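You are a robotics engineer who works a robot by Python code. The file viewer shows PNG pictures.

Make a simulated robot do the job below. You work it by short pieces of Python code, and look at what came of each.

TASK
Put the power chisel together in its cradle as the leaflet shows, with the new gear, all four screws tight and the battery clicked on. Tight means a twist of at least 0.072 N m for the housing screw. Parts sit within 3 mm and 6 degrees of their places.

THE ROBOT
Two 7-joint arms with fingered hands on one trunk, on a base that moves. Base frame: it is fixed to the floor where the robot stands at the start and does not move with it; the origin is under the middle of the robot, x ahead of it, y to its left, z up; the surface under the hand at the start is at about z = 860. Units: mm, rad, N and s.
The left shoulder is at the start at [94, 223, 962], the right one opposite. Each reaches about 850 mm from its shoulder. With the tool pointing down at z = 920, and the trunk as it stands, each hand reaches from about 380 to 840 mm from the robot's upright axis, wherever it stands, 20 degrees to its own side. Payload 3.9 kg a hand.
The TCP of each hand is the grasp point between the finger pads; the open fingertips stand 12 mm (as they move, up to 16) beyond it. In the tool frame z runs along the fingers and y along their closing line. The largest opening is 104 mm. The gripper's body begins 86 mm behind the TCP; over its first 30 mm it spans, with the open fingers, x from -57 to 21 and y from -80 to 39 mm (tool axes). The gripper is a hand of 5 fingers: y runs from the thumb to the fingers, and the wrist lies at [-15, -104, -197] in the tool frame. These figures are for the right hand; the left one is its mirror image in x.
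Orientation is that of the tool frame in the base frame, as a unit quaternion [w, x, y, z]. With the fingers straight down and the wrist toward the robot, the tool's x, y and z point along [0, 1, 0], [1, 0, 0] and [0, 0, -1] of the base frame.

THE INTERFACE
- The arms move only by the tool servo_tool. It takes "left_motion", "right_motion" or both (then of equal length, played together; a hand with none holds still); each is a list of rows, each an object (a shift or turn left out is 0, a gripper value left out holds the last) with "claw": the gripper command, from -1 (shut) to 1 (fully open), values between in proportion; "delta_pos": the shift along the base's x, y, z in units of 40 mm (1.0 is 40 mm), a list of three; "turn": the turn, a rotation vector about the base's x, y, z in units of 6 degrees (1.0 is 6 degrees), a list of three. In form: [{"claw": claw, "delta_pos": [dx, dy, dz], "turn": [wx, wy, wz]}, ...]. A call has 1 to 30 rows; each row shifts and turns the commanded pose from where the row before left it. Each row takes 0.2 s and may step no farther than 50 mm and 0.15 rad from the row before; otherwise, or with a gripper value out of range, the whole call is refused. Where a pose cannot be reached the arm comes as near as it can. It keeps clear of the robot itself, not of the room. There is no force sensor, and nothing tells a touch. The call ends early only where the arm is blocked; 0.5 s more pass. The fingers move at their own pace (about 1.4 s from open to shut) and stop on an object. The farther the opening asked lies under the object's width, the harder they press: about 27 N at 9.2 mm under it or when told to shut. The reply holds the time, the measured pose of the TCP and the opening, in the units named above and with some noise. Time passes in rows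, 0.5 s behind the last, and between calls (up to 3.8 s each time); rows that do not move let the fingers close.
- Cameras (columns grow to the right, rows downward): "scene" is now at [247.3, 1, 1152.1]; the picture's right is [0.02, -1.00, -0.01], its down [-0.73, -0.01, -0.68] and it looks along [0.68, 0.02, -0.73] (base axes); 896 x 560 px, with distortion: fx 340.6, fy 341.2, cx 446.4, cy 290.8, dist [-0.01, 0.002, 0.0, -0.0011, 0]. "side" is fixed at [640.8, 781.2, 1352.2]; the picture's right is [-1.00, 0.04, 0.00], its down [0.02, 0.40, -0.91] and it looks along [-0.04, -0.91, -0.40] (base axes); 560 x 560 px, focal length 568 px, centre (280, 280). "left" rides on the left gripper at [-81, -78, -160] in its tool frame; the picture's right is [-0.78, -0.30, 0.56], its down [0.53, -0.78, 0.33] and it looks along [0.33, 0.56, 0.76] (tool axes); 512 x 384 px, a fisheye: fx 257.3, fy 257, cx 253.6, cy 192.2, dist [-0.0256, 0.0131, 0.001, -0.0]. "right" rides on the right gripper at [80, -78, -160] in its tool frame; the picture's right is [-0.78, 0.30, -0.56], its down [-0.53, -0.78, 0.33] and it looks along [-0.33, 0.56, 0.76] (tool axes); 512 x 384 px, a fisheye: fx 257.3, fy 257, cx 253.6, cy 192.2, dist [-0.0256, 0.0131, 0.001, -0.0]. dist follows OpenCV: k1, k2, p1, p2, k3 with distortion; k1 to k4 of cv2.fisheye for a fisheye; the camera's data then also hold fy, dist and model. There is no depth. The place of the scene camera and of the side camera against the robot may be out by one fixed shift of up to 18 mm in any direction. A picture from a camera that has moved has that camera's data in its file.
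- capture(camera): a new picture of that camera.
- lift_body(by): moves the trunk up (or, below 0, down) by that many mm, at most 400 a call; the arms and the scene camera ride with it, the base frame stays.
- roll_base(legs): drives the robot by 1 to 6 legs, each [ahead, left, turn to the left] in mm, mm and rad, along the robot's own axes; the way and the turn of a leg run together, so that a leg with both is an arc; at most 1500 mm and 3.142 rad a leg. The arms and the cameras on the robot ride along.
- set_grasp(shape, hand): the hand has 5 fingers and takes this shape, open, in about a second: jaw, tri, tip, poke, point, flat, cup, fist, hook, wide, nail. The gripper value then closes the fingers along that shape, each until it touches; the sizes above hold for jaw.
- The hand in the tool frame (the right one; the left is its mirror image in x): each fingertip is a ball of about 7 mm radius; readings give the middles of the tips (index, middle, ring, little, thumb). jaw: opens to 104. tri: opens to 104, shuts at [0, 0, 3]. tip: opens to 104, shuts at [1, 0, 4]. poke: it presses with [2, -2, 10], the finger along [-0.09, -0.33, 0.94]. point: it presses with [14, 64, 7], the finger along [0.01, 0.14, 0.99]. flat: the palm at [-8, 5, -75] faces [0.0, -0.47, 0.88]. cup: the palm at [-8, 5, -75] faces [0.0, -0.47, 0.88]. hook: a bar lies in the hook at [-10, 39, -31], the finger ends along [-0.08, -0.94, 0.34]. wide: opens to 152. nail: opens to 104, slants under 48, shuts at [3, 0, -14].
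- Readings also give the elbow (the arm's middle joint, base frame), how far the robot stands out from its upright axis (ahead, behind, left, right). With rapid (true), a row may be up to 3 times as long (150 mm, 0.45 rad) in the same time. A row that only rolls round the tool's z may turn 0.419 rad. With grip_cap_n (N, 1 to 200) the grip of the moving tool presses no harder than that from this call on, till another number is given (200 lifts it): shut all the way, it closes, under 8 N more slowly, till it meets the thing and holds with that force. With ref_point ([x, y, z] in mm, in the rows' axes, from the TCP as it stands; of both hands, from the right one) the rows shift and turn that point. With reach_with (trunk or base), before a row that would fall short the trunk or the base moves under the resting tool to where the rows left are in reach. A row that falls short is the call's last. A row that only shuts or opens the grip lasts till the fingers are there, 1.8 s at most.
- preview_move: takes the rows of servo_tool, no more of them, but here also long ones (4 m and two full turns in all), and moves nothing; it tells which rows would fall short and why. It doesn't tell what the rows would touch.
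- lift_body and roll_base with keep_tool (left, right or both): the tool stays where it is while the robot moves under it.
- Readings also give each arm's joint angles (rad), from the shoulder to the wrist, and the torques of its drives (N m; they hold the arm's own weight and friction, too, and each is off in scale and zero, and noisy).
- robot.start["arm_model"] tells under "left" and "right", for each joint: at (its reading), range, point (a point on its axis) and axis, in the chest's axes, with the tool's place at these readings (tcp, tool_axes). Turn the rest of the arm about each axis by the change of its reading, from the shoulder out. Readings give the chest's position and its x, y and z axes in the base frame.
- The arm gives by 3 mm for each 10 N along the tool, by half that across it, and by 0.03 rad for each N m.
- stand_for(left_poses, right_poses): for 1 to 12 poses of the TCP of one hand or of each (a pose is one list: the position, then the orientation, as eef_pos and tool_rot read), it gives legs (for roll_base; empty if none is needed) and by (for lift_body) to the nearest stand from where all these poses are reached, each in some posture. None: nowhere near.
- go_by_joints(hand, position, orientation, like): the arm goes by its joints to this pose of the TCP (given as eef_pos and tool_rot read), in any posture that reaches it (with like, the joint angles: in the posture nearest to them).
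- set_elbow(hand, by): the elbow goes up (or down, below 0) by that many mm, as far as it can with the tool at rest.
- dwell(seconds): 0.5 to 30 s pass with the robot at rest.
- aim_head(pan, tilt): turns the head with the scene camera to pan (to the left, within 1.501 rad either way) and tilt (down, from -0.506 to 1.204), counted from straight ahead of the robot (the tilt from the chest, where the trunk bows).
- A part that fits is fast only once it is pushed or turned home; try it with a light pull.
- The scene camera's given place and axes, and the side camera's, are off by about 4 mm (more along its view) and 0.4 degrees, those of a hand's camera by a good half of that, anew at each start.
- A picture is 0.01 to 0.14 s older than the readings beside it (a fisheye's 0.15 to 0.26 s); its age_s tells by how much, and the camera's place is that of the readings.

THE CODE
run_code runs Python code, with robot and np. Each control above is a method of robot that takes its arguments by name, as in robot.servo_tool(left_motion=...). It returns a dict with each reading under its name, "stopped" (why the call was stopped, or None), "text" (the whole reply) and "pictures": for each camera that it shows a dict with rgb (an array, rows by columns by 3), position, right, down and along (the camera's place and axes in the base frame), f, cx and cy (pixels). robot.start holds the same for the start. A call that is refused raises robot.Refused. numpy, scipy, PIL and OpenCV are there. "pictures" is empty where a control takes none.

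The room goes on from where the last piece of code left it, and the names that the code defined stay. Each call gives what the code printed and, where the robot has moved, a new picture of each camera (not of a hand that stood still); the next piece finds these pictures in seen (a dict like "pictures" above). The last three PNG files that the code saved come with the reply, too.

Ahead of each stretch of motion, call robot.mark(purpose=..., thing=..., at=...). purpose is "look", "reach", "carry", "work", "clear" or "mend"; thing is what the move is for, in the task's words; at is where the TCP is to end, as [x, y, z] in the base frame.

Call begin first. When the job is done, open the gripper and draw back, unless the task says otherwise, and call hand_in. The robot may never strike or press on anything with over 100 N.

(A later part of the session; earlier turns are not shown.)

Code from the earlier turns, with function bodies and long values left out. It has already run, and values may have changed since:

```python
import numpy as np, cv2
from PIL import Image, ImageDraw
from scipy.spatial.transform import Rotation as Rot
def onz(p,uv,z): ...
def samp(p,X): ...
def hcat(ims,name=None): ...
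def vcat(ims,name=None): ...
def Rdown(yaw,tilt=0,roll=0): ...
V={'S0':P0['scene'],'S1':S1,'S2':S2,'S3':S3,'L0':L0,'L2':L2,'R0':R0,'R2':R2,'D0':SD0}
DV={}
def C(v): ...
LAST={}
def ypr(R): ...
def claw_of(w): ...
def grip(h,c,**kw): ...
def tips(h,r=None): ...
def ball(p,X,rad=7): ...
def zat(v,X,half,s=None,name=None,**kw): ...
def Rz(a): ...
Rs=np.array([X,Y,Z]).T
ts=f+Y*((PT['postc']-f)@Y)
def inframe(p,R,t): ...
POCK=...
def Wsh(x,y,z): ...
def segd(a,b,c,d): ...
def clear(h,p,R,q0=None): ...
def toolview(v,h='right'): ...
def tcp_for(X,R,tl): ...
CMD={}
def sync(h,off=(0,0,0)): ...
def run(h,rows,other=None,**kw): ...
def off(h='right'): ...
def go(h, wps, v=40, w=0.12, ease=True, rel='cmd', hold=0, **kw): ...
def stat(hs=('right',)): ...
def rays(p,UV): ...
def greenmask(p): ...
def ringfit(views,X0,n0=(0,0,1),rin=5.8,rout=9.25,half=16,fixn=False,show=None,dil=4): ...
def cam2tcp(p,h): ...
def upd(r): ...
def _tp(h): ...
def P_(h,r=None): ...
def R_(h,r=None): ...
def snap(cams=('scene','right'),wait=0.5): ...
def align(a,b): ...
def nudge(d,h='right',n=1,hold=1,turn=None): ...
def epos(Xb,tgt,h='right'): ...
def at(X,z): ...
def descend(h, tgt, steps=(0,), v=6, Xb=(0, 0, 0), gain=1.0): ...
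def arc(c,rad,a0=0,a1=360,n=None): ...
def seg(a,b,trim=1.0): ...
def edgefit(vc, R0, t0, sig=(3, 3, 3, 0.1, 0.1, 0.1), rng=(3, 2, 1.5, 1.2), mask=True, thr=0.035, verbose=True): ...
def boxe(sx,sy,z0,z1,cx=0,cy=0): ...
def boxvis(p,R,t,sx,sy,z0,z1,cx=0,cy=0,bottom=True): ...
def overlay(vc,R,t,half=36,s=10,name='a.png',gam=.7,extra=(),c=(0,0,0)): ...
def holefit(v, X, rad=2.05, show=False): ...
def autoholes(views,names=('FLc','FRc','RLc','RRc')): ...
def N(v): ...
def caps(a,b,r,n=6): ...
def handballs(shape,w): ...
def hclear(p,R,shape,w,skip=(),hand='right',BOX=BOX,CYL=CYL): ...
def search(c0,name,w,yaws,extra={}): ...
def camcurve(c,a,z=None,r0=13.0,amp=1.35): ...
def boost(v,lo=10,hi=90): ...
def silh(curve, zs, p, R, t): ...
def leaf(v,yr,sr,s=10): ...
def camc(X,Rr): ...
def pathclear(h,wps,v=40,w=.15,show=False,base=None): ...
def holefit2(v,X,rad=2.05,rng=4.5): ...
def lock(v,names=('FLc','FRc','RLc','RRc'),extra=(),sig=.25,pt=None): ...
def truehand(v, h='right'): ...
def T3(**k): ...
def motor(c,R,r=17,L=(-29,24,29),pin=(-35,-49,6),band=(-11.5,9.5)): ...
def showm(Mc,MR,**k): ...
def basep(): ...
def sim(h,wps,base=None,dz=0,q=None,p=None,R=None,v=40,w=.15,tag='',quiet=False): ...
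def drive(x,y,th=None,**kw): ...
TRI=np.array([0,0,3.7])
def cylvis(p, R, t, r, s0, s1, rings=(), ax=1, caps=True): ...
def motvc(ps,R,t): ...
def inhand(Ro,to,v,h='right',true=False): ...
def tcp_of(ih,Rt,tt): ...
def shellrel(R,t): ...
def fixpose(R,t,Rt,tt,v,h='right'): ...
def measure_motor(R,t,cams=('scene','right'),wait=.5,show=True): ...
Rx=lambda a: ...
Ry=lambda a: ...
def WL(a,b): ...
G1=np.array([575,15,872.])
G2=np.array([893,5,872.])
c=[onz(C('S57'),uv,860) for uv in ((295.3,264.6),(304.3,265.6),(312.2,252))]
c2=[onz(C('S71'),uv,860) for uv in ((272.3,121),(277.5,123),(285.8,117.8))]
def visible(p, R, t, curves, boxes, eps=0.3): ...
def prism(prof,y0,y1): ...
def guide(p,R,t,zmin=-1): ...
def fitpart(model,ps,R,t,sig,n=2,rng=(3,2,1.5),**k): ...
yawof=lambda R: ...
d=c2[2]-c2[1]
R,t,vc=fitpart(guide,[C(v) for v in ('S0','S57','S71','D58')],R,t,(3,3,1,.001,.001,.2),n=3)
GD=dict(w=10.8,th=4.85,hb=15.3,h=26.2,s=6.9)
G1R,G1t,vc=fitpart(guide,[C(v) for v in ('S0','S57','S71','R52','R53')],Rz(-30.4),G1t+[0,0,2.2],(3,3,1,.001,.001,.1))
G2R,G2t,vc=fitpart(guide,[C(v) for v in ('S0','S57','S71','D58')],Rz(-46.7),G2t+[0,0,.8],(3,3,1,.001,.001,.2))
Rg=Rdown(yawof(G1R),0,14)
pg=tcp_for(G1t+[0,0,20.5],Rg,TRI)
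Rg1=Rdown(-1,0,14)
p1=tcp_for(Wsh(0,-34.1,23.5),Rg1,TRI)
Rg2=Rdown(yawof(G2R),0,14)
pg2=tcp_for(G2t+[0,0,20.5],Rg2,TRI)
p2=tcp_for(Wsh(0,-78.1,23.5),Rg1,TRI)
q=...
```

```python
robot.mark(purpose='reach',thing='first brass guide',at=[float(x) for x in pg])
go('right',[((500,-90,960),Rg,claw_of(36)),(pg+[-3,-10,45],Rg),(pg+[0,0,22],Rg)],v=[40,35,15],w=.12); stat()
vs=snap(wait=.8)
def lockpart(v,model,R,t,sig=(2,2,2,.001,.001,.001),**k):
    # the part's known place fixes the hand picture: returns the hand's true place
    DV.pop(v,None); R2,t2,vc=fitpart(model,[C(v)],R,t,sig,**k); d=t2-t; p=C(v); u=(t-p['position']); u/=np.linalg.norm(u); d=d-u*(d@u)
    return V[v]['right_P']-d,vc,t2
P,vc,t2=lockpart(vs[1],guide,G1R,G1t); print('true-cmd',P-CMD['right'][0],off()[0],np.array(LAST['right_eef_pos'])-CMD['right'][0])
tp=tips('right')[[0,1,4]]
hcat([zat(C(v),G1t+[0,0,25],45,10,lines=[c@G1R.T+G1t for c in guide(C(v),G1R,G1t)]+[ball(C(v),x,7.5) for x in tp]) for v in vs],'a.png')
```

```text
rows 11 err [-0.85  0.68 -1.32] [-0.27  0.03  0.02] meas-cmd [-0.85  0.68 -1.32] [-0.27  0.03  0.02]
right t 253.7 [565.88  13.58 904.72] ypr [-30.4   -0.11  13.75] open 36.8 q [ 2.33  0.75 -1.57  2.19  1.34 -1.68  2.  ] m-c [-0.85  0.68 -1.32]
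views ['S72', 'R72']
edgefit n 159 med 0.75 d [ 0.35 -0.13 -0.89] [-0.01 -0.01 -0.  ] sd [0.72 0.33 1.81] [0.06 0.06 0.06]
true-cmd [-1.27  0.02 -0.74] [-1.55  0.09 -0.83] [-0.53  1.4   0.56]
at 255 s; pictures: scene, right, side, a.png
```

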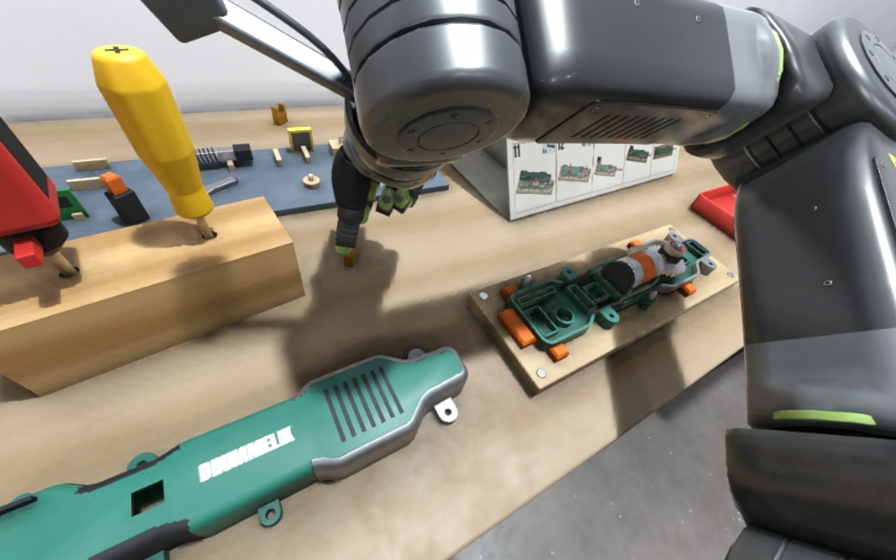

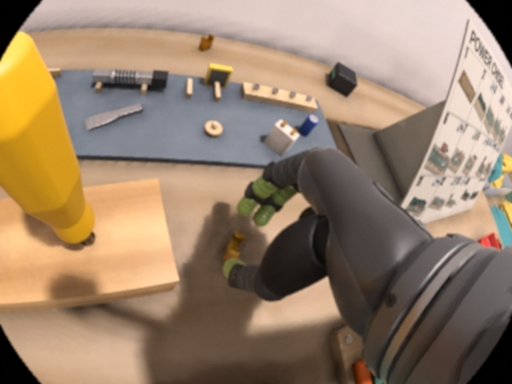

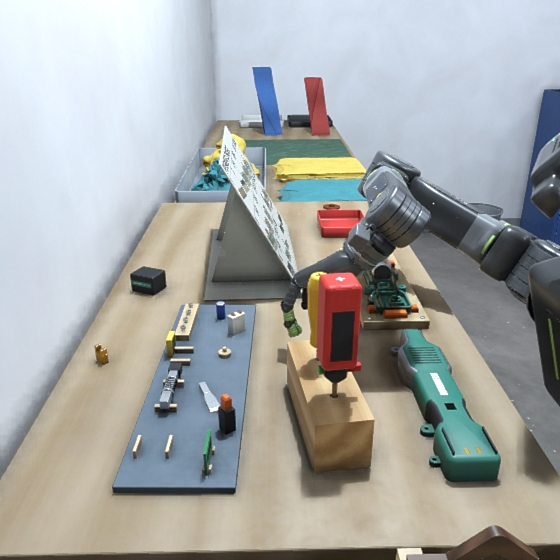

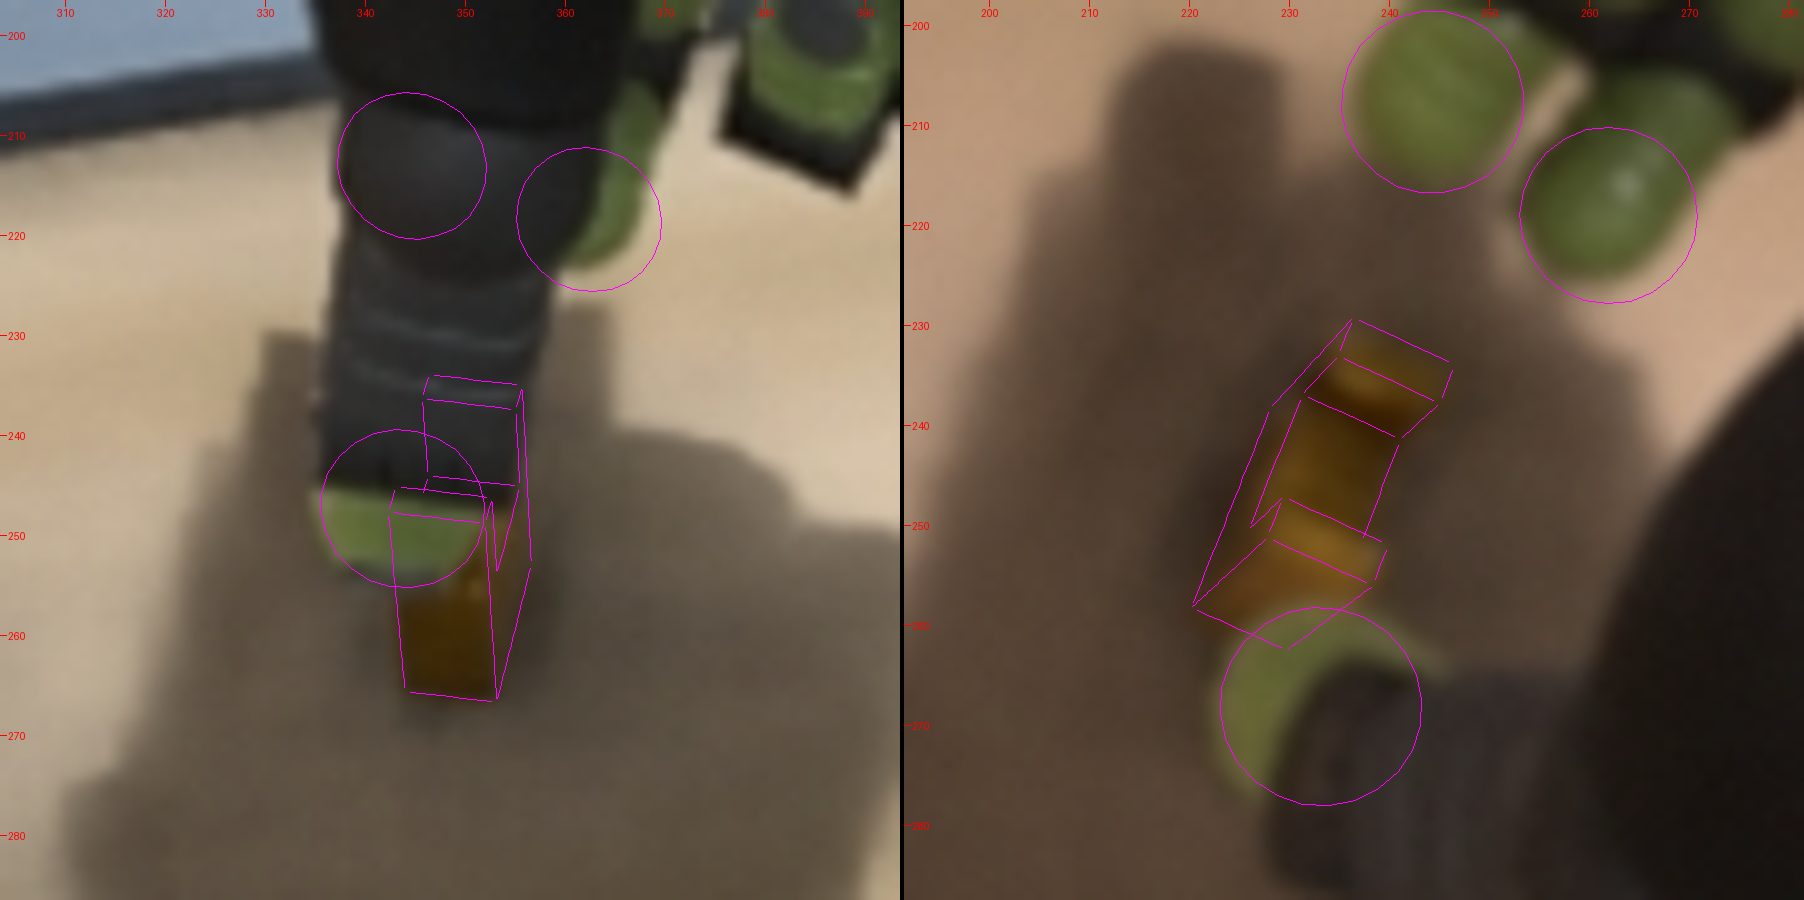

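```python
go('right',[(pg+[1.2,0,.2],Rg)],v=9,hold=1)
grip('right',-1,grip_cap_n=8); stat(); print(LAST['right_fingertips'])
robot.mark(purpose='carry',thing='first brass guide',at=[float(x) for x in p1])
go('right',[(CMD['right'][0]+[0,0,20],None)],v=10); stat(); print(LAST['right_fingertips'])
vs=snap(wait=.6)
R,t,vc=fitpart(guide,[C(vs[0]),N(vs[1])],G1R,G1t+[0,0,20],(2,2,2,.1,.1,.15)); print(t,np.degrees(Rot.from_matrix(G1R.T@R).as_rotvec()))
overlay(vc,R,t,half=35,s=12,c=(0,0,14),gam=.55)
```

```text
rows 3 err [ 0.45 -0.85  0.98] [-0.18  0.    0.11] meas-cmd [ 0.45 -0.85  0.98] [-0.18  0.    0.11]
right t 257.4 [568.21  12.04 885.53] ypr [-30.3   -0.1   13.84] open 17.1 q [ 2.33  0.75 -1.63  2.22  1.3  -1.64  2.04] m-c [ 0.29 -0.86  1.29]
[[9.1, 9.8, 3.1], [-9.1, 13.6, 3.9], [-25.4, -7.0, -60.6], [-34.9, -8.4, -66.1], [0.6, -15.6, 1.8]]
rows 2 err [-0.59 -1.26  0.54] None meas-cmd [-0.59 -1.26  0.54] [-0.17 -0.08 -0.04]
right t 258.3 [567.34  11.64 904.78] ypr [-30.47  -0.16  13.89] open 15.4 q [ 2.36  0.75 -1.6   2.19  1.35 -1.66  2.01] m-c [-0.59 -1.26  0.54]
[[9.1, 9.8, 3.1], [-9.1, 13.6, 3.9], [-25.1, -6.2, -65.9], [-35.9, -5.8, -70.0], [1.0, -16.0, 3.7]]
views ['S73', 'R73']
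edgefit n 166 med 0.87 d [-0.   -0.35  0.17] [-1.03 -1.67 -0.16] sd [0.33 0.18 0.36] [0.62 0.8  0.73]
[568.08  10.49 880.7 ] [ -2.8  -10.45  -2.71]
at 259 s; pictures: scene, right, side, a.png
```

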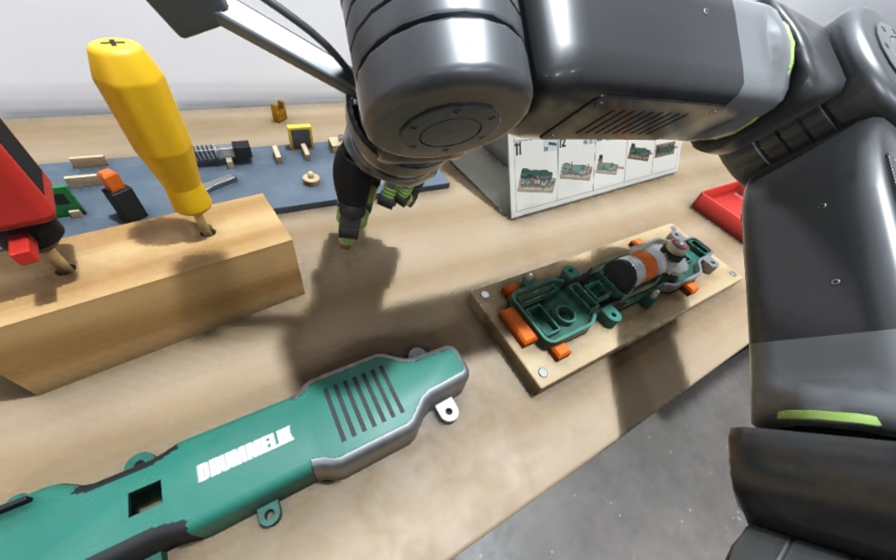

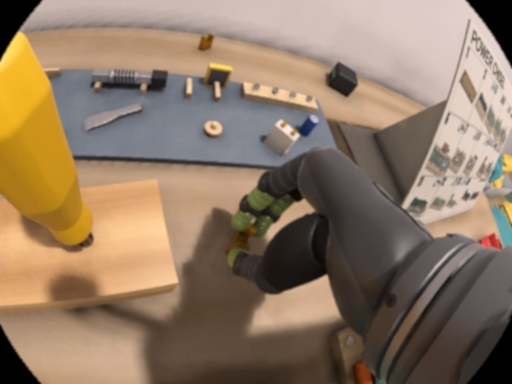

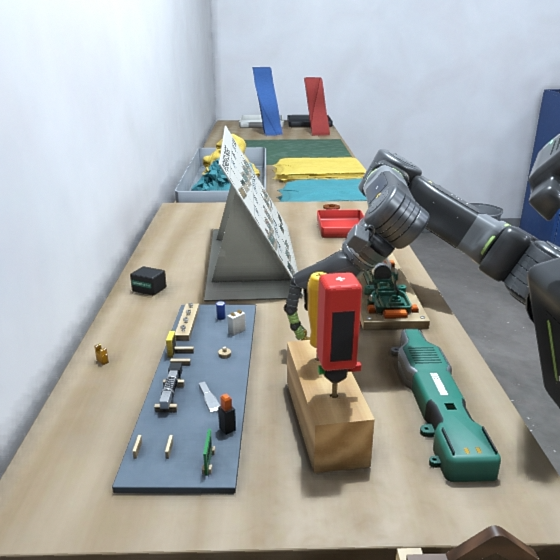

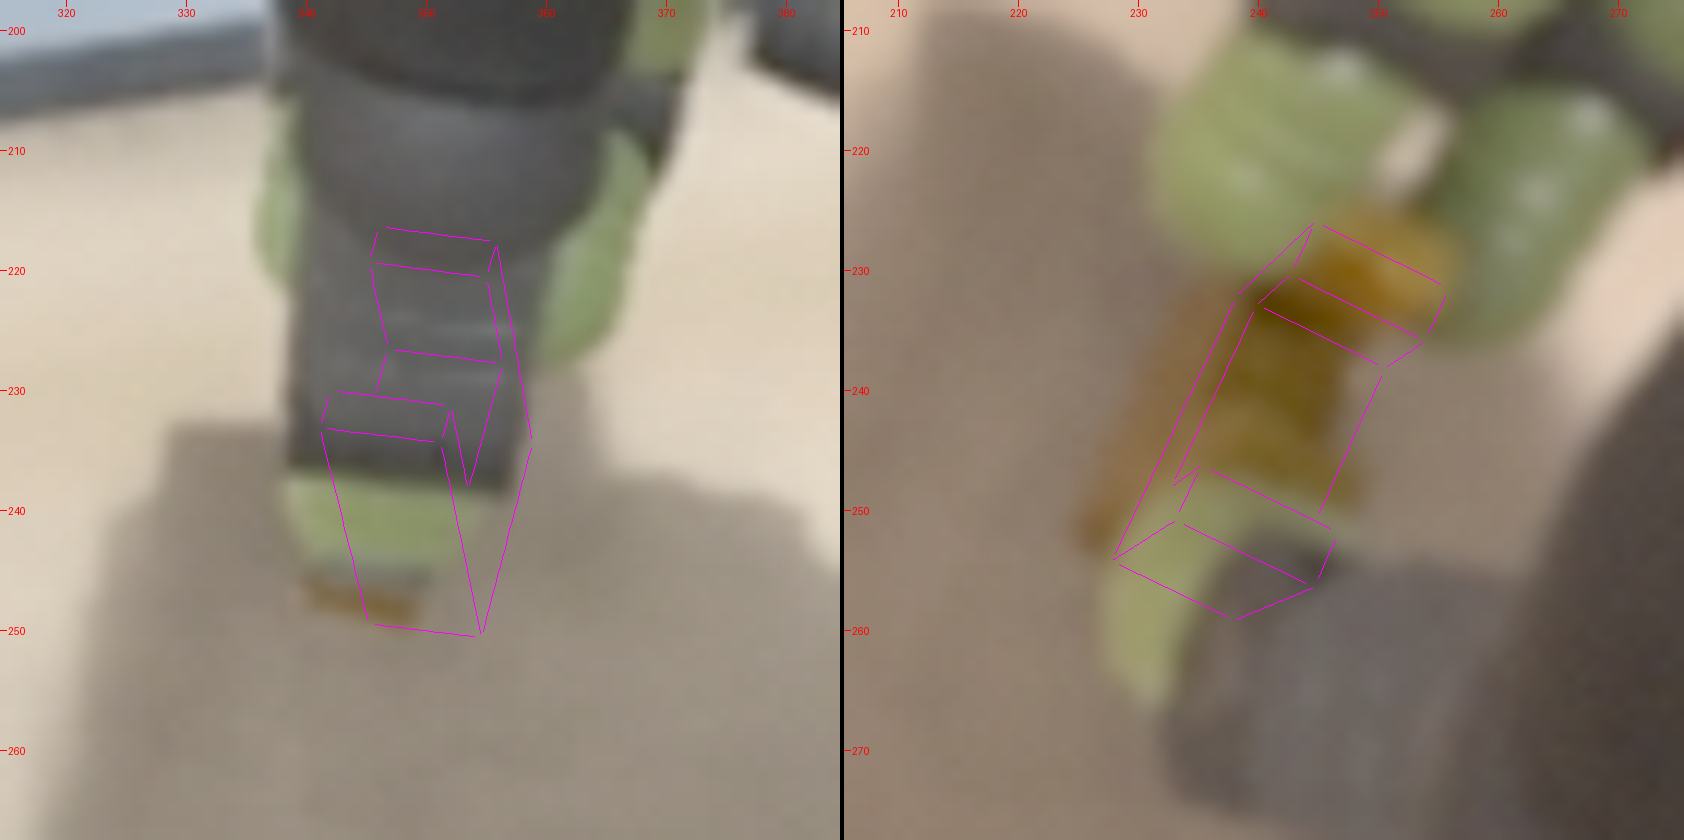

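```python
def handocc(p,v,shape,w,h='right',true=False):
    P,Rh=truehand(v,h) if true else (V[v][h+'_P'],V[v][h+'_R']); B=handballs(shape,w)
    return np.array([P+Rh@b[0] for b in B]),np.array([b[1] for b in B])
def unhidden(p,R,t,curves,occ,pad=1.0):
    Cn,r=occ; out=[]
    for cv in curves:
        W=cv@R.T+t; d=p['position']-W; L=np.linalg.norm(d,axis=1); d/=L[:,None]
        s=((Cn[None]-W[:,None])*d[:,None]).sum(-1); dist=np.linalg.norm(Cn[None]-W[:,None]-np.maximum(s,0)[...,None]*d[:,None],axis=-1)
        ok=(dist>r[None]+pad).all(1); idx=np.where(ok)[0]
        if len(idx): out+=[cv[i] for i in np.split(idx,np.where(np.diff(idx)>1)[0]+1) if len(i)>2]
    return out
def held(model,occ): return lambda p,R,t,**k: unhidden(p,R,t,model(p,R,t,**k),occ)
Gt=np.array([[0,1,0],[1,0,0],[0,0,-1.]]).T   # part axes in the tool frame
P,Rh=V['R73']['right_P'],V['R73']['right_R']; occ=handocc(None,'R73','tri',15)
R,t,vc=fitpart(held(guide,occ),[C('S73'),N('R73')],Rh@Gt,P+Rh@[0,-1,24],(2,2,2,.1,.1,.1)); ihG=inhand(R,t,'R73'); print(ihG[1],np.degrees(Rot.from_matrix(Gt.T@ihG[0]).as_rotvec()))
overlay([(p,guide(p,R,t)) for p,_ in vc],R,t,half=30,s=14,c=(0,0,14),gam=.55)
```

```text
edgefit n 112 med 0.66 d [-1.1   0.13  0.01] [0.45 3.2  0.23] sd [0.52 0.18 0.49] [0.77 1.15 0.92]
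[-1.6  -3.19 21.99] [-4.97  4.67 -1.68]
at 259 s; pictures: a.png
```

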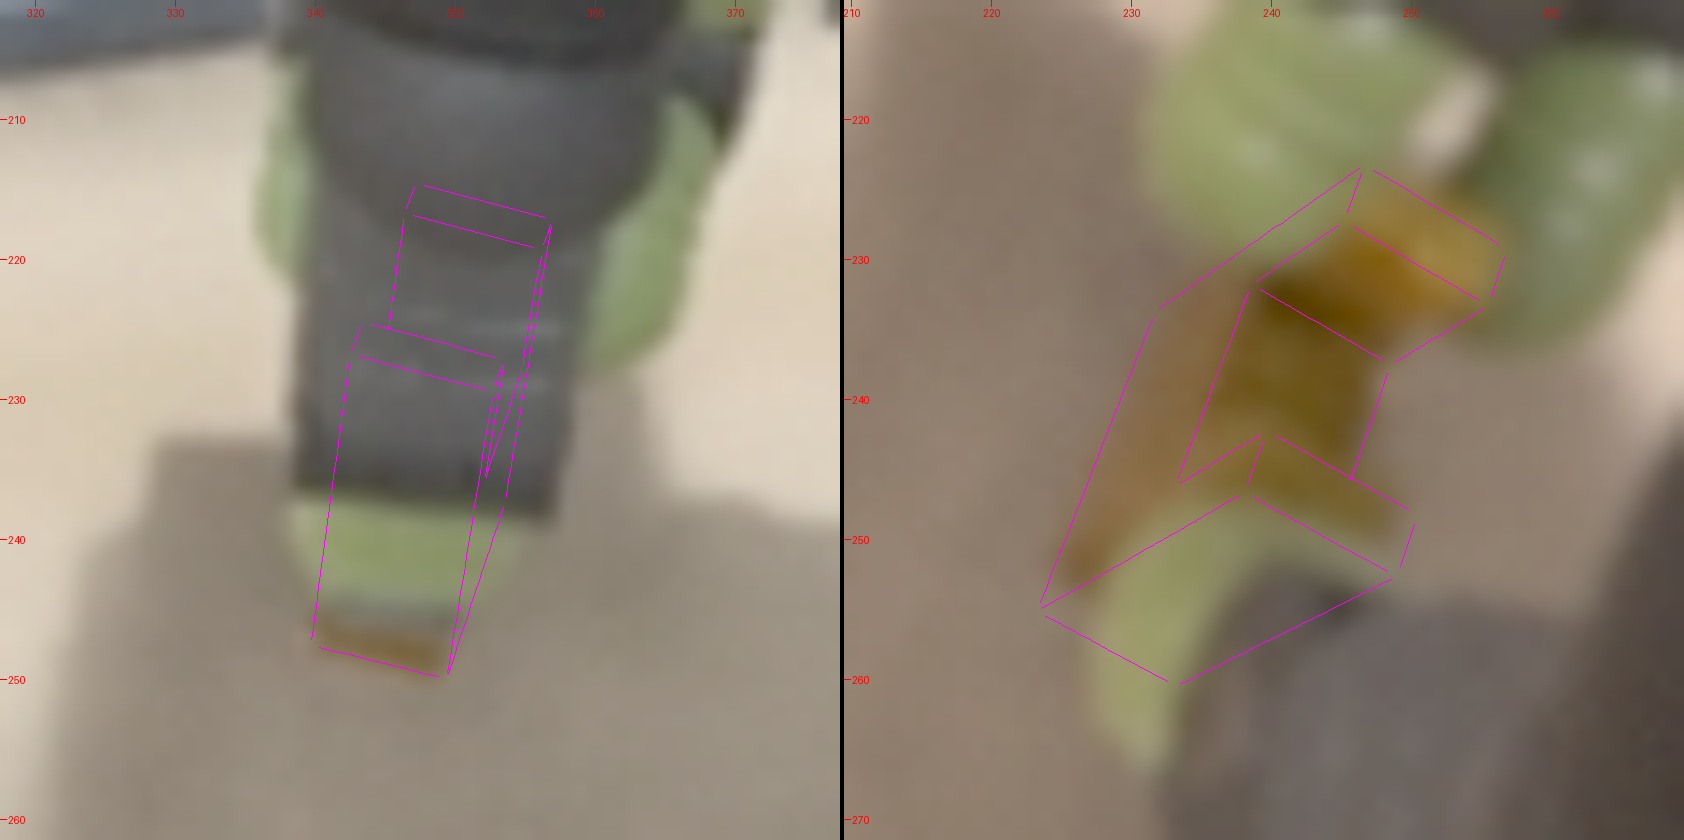

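```python
p,Rp=tcp_of(ihG,Rs,Wsh(0,-34.1,21)); print(p,ypr(Rp))
wps=[(CMD['right'][0]+[-15,-40,45],None),((470,-200,975),Rp),(p+[8,5,42],Rp),(p,Rp)]
sim('right',wps)
go('right',wps,v=[25,35,35,14],w=.1); stat()
def measure(model,R,t,shape,w,cams=('scene','right'),wait=.5,sig=(2,2,2,.06,.06,.06),half=30,c=(0,0,14),gam=.6,extra=(),**k):
    vs=snap(cams,wait=wait)
    for v in vs: lock(v)
    occ=handocc(None,vs[1],shape,w,true=True)
    if t is None: P,Rh=truehand(vs[1]); R,t=Rh@R[0],P+Rh@R[1]
    R,t,vc=fitpart(held(model,occ),[C(v) for v in vs],R,t,sig,**k)
    shellrel(R,t); print('hand true-cmd',truehand(vs[1])[0]-CMD['right'][0],'open',LAST['right_opening'])
    overlay([(p,model(p,R,t)) for p,_ in vc],R,t,half=half,s=int(450/half) if len(vs)==2 else int(310/half),c=c,gam=gam,extra=extra)
    return vs,R,t
def rim(n,Z=11.5):
    X,Y,sx,sy=POCK[n][:4]; return [np.array([Wsh(X+a*sx/2,Y+b*sy/2,Z) for a,b in ((-1,-1),(1,-1),(1,1),(-1,1),(-1,-1))])]
print(POCK)
vs,R,t=measure(guide,ihG,None,'tri',15,wait=.8,extra=rim('g1'))
```

```text
[ 403.13 -353.85  921.24] [ 0.41 -4.74  4.91]
 rows 12 ikerr 0.000 margin (0.24, 4, 3) {} q [ 2.55  1.98 -1.43  2.03  1.71 -1.64  0.1 ] elbow [  72. -383.  889.]
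rows 18 err [ 0.18 -0.98  3.37] [ 0.07  0.17 -0.02] meas-cmd [ 0.18 -0.98  3.37] [ 0.07  0.17 -0.02]
right t 263.6 [ 403.31 -354.83  924.61] ypr [ 0.38 -4.57  4.98] open 17.4 q [ 2.54  1.97 -1.41  2.03  1.71 -1.64  0.11] m-c [ 0.18 -0.98  3.37]
{'pcb': (21.1, 189.9, 4.6, 45), 'blk': (-6.0, 206.9, 29, 15), 'cap': (-9.8, 180.0, 17, 17), 'flt': (0, 145, 31.3, 9.7), 'sw': (0, 123, 16.7, 18.8), 'mot': (0, 71.8, 35.2, 61), 'g1': (0, -34.1, 23, 11), 'g2': (0, -78.1, 23, 11)}
views ['S74', 'R74']
S74 4 holes; px before [ 0.9  0.3  1.1  0.4  0.5 -0.2  0.6 -0.2] after [ 0.   0.1  0.3  0.3 -0.2 -0.3 -0.  -0.1]
R74 3 holes; px before [-0.1  2.4  0.5  1.8  0.5  2. ] after [-0.1  0.1  0.  -0.1  0.   0.1]
edgefit n 166 med 0.65 d [-0.11 -0.15 -0.  ] [-0.47  0.35  0.48] sd [0.24 0.21 0.19] [0.76 0.64 0.61]
shell xyz [  0.92 -35.01  22.64] rot xyz deg [ 1.95 -2.16 -2.14]
hand true-cmd [-1.19 -2.08  2.33] open 17.4
at 264 s; pictures: scene, right, side, a.png
```

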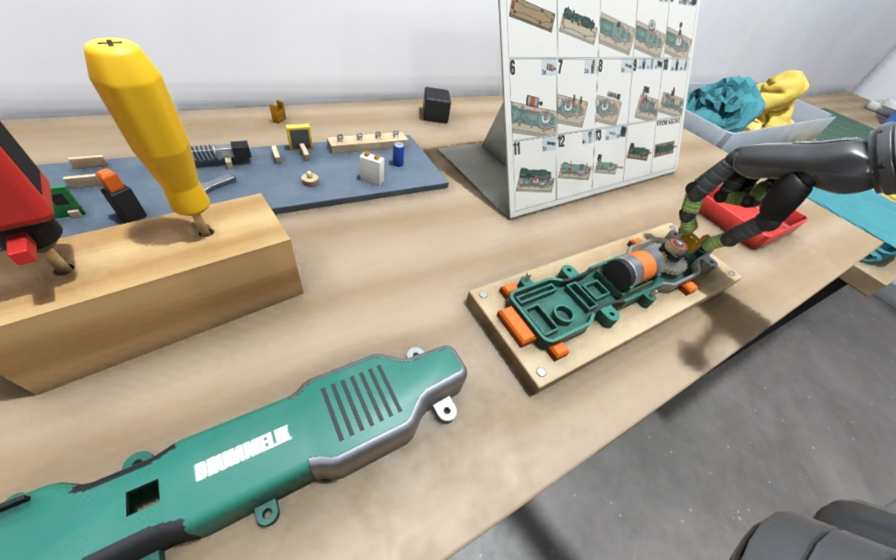

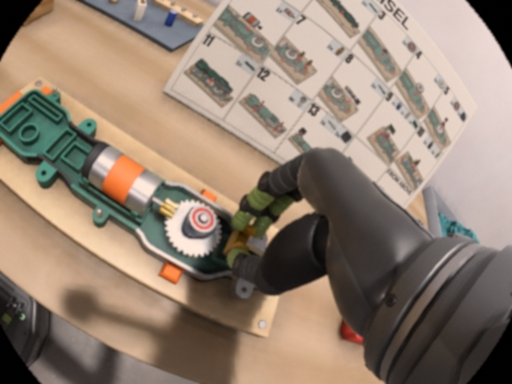

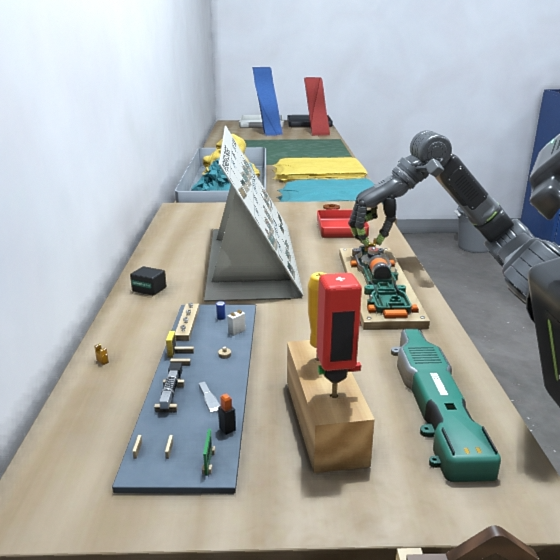

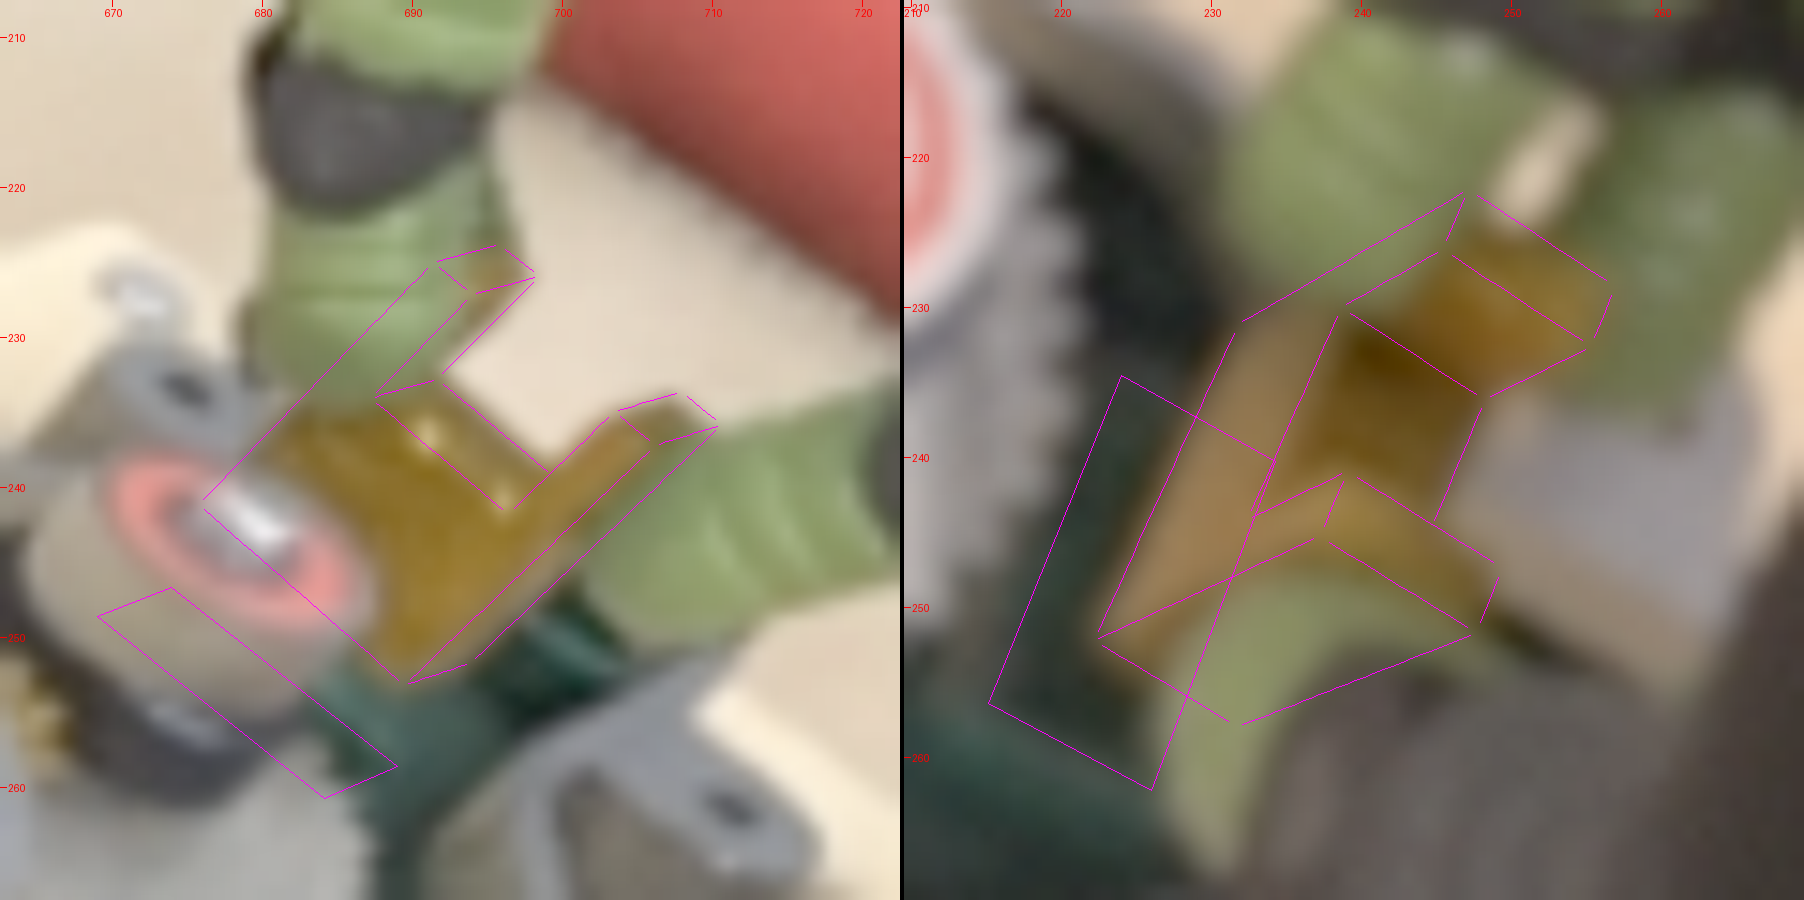

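```python
occ=handocc(None,vs[1],'tri',15,true=True)
def refit(model,vs,R,t,occ,sig=(2,2,2,.06,.06,.06),half=24,c=(0,0,14),gam=.6,extra=(),rng=(2,1.5)):
    R,t,vc=fitpart(held(model,occ) if occ is not None else model,[C(v) for v in vs],R,t,sig,rng=rng); shellrel(R,t)
    overlay([(p,model(p,R,t)) for p,_ in vc],R,t,half=half,s=int(900/len(vs)/half),c=c,gam=gam,extra=extra); return R,t
R,t=refit(guide,vs,R,t+[-1.2,0,-.6],occ)
```

```text
edgefit n 164 med 0.62 d [0.18 0.   0.09] [-0.12 -0.1  -0.33] sd [0.24 0.22 0.17] [0.76 0.64 0.64]
shell xyz [  1.06 -34.98  22.63] rot xyz deg [ 2.02 -2.53 -1.96]
at 264 s; pictures: a.png
```

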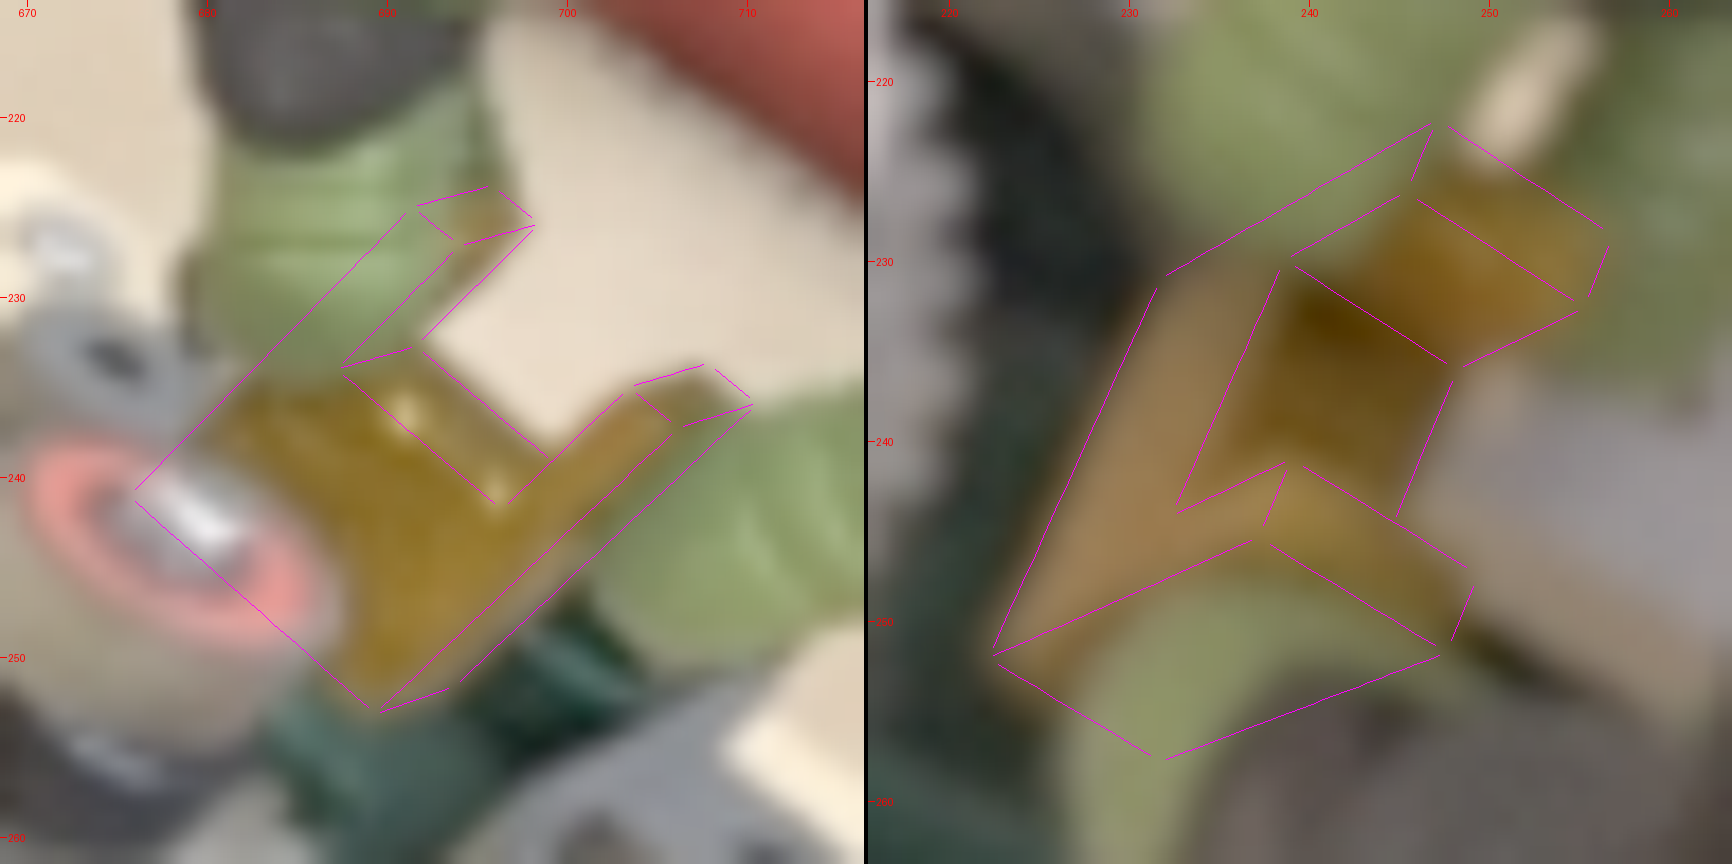

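```python
Rm_=Rs@Rot.from_rotvec(np.radians([1.8,-1.6,-2])).as_matrix(); tm_=Wsh(.6,-34.8,22.6)
p,Rp=fixpose(Rm_,tm_,Rs,Wsh(0,-34.1,15),vs[1])
go('right',[(p,Rp),(p+[0,0,-5.5],Rp)],v=[5,2.5],w=.04,ease=False,hold=1)
vs,R,t=measure(guide,Rs,Wsh(0,-34.1,10),'tri',15,extra=rim('g1'))
```

```text
rows 4 err [ 0.01 -1.39  4.94] [-0.31 -0.4  -0.22] meas-cmd [ 0.01 -1.39  4.94] [-0.31 -0.4  -0.22]
views ['S75', 'R75']
S75 3 holes; px before [ 0.8  0.2  0.5 -0.2  0.7 -0.2] after [ 0.   0.2 -0.  -0.2  0.1 -0.1]
R75 4 holes; px before [0.4 3.1 0.9 3.1 0.8 2.3 0.8 2.3] after [-0.2  0.1  0.2  0.1  0.1 -0.1 -0.   0.1]
edgefit n 136 med 0.66 d [0.05 0.   0.87] [-0.29 -0.97 -0.64] sd [0.26 0.19 0.26] [0.74 0.67 0.94]
shell xyz [  0.73 -34.54  11.56] rot xyz deg [ 2.11  2.13 -0.25]
hand true-cmd [-1.25 -2.29  3.8 ] open 16.9
at 266 s; pictures: scene, right, side, a.png
```

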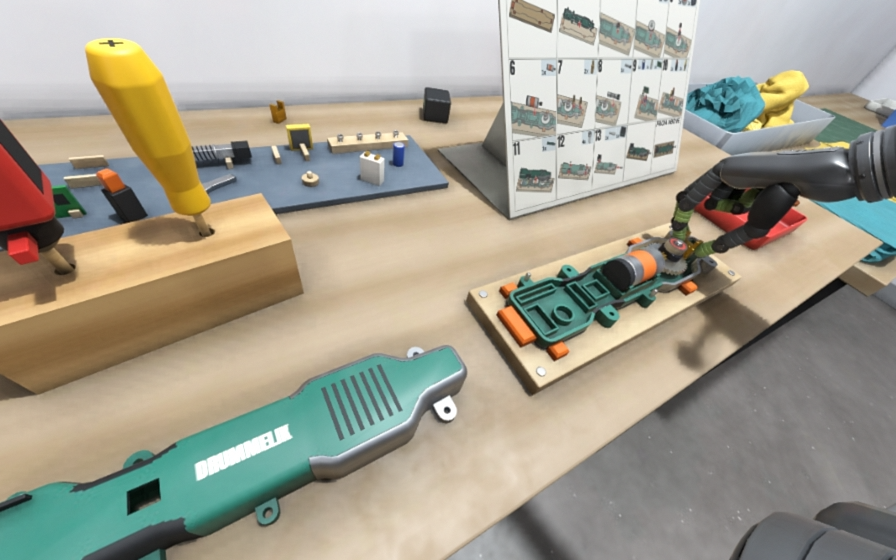

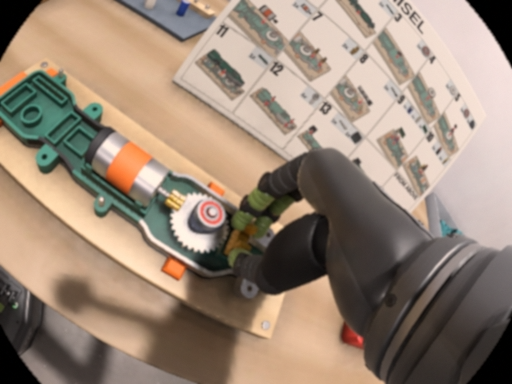

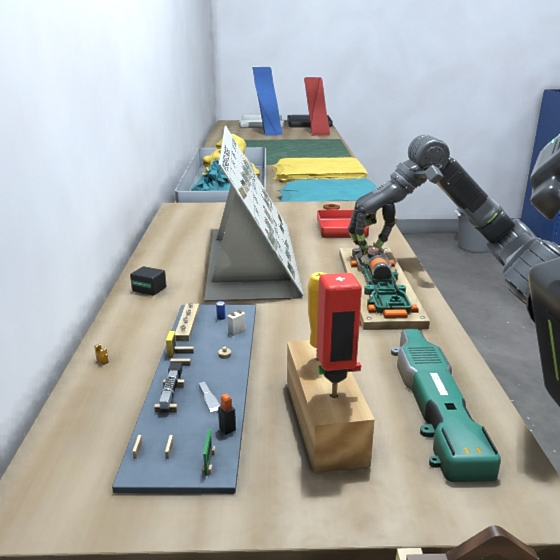

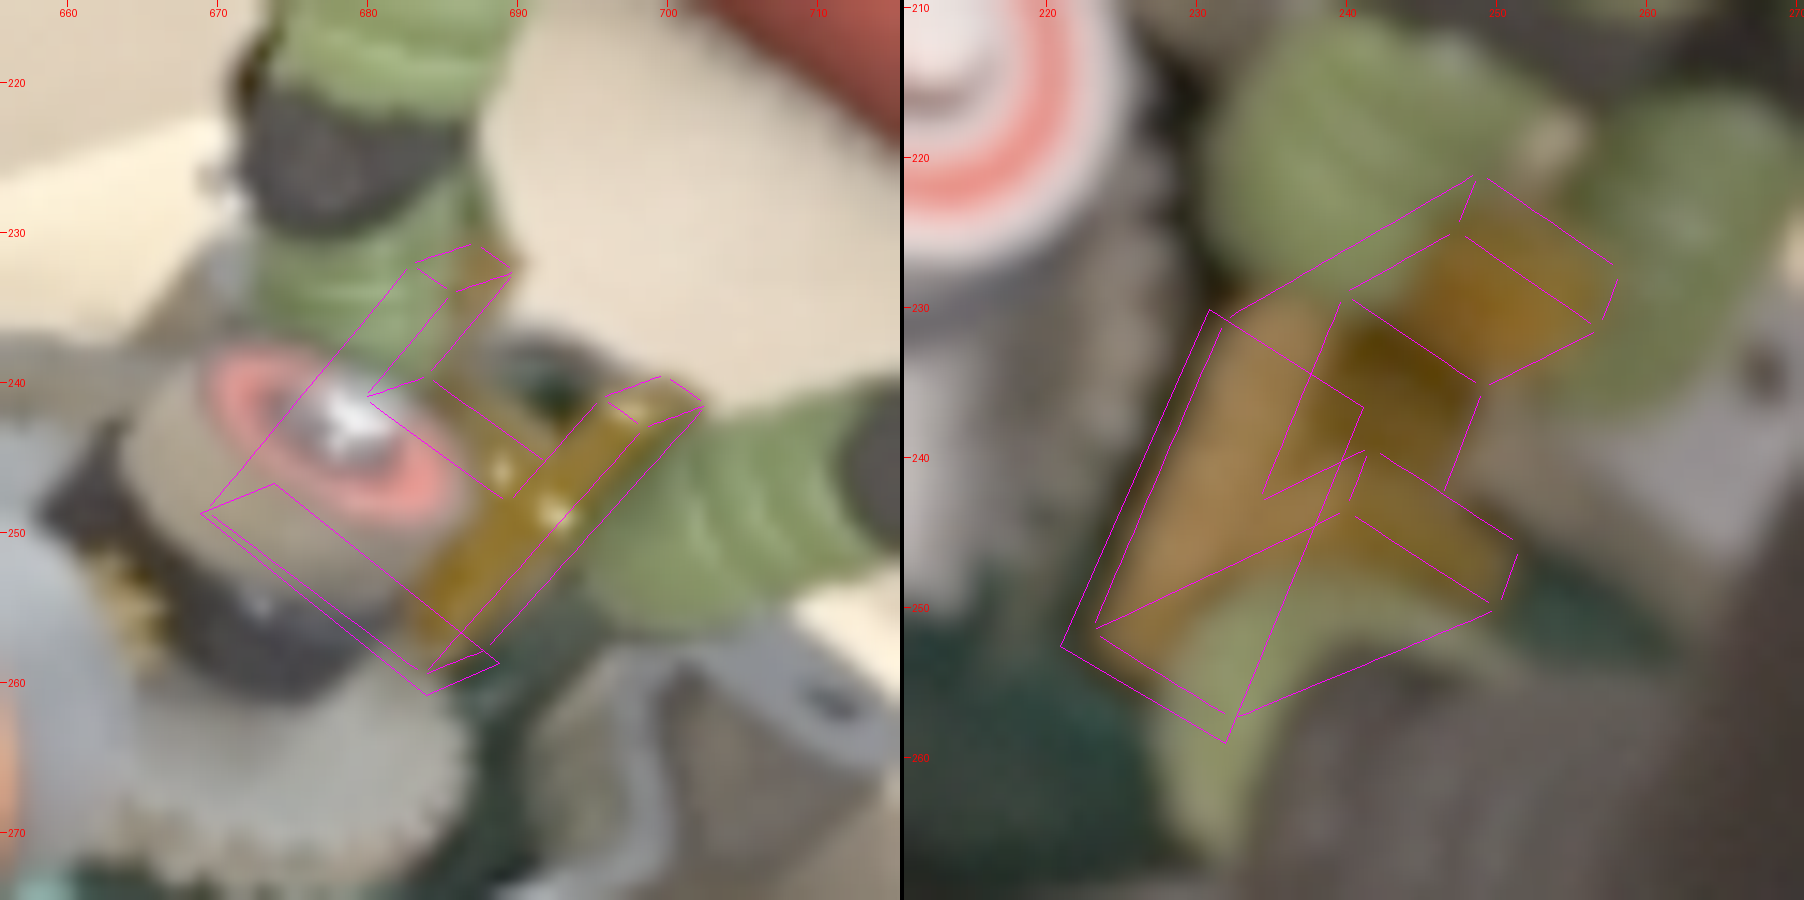

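```python
for v in ('R49','R50','R51'): lock(v)
def rim2(n,Z=11.5,wall=2.):
    X,Y,sx,sy=POCK[n][:4]; return [np.array([Wsh(X+a*(sx/2+w),Y+b*(sy/2+w),Z) for a,b in ((-1,-1),(1,-1),(1,1),(-1,1),(-1,-1))]) for w in (0,wall)]
def orth(v,X0,Y0,hx,hy,Z,s=14,lo=None,hi=None):
    a=np.arange(-hx,hx,1/s); b=np.arange(hy,-hy,-1/s); A,B=np.meshgrid(a,b)
    W=ts+np.stack([X0+A,Y0+B,Z+0*A],-1)@Rs.T; im=samp(C(v),W).astype(float)
    g=np.log(im+6); l,h=np.percentile(g,[1,75]); im=Image.fromarray(np.clip((g-l)/(h-l)*230,0,255).astype(np.uint8)); d=ImageDraw.Draw(im)
    for n,(X,Y,sx,sy) in POCK.items():
        d.rectangle([(X-sx/2-X0+hx)*s,(hy-(Y+sy/2-Y0))*s,(X+sx/2-X0+hx)*s,(hy-(Y-sy/2-Y0))*s],outline=(255,0,255))
    d.text((3,3),v,fill=(255,255,0)); return im
vcat([hcat([orth(v,0,-34.1,19,12,11.5,12) for v in vv]) for vv in (('R49','R50','R51','R57'),('R54','R56','S21','S35'))],'a.png')
vcat([hcat([orth(v,0,-78.1,19,12,11.5,12) for v in vv]) for vv in (('R49','R50','R51','R57'),('R54','R56','S21','S35'))],'b.png')
```

```text
R49 3 holes; px before [-0.5  1.  -0.4  0.7  0.   1. ] after [-0.2  0.1  0.1 -0.1  0.1  0.1]
R50 2 holes; px before [ 0.4  0.1  0.4 -0.2] after [-0.1  0.1  0.1 -0.1]
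R51 2 holes; px before [-1.9  0.4 -1.7  0.5] after [-0.  0. -0. -0.]
at 266 s; pictures: a.png, b.png
```

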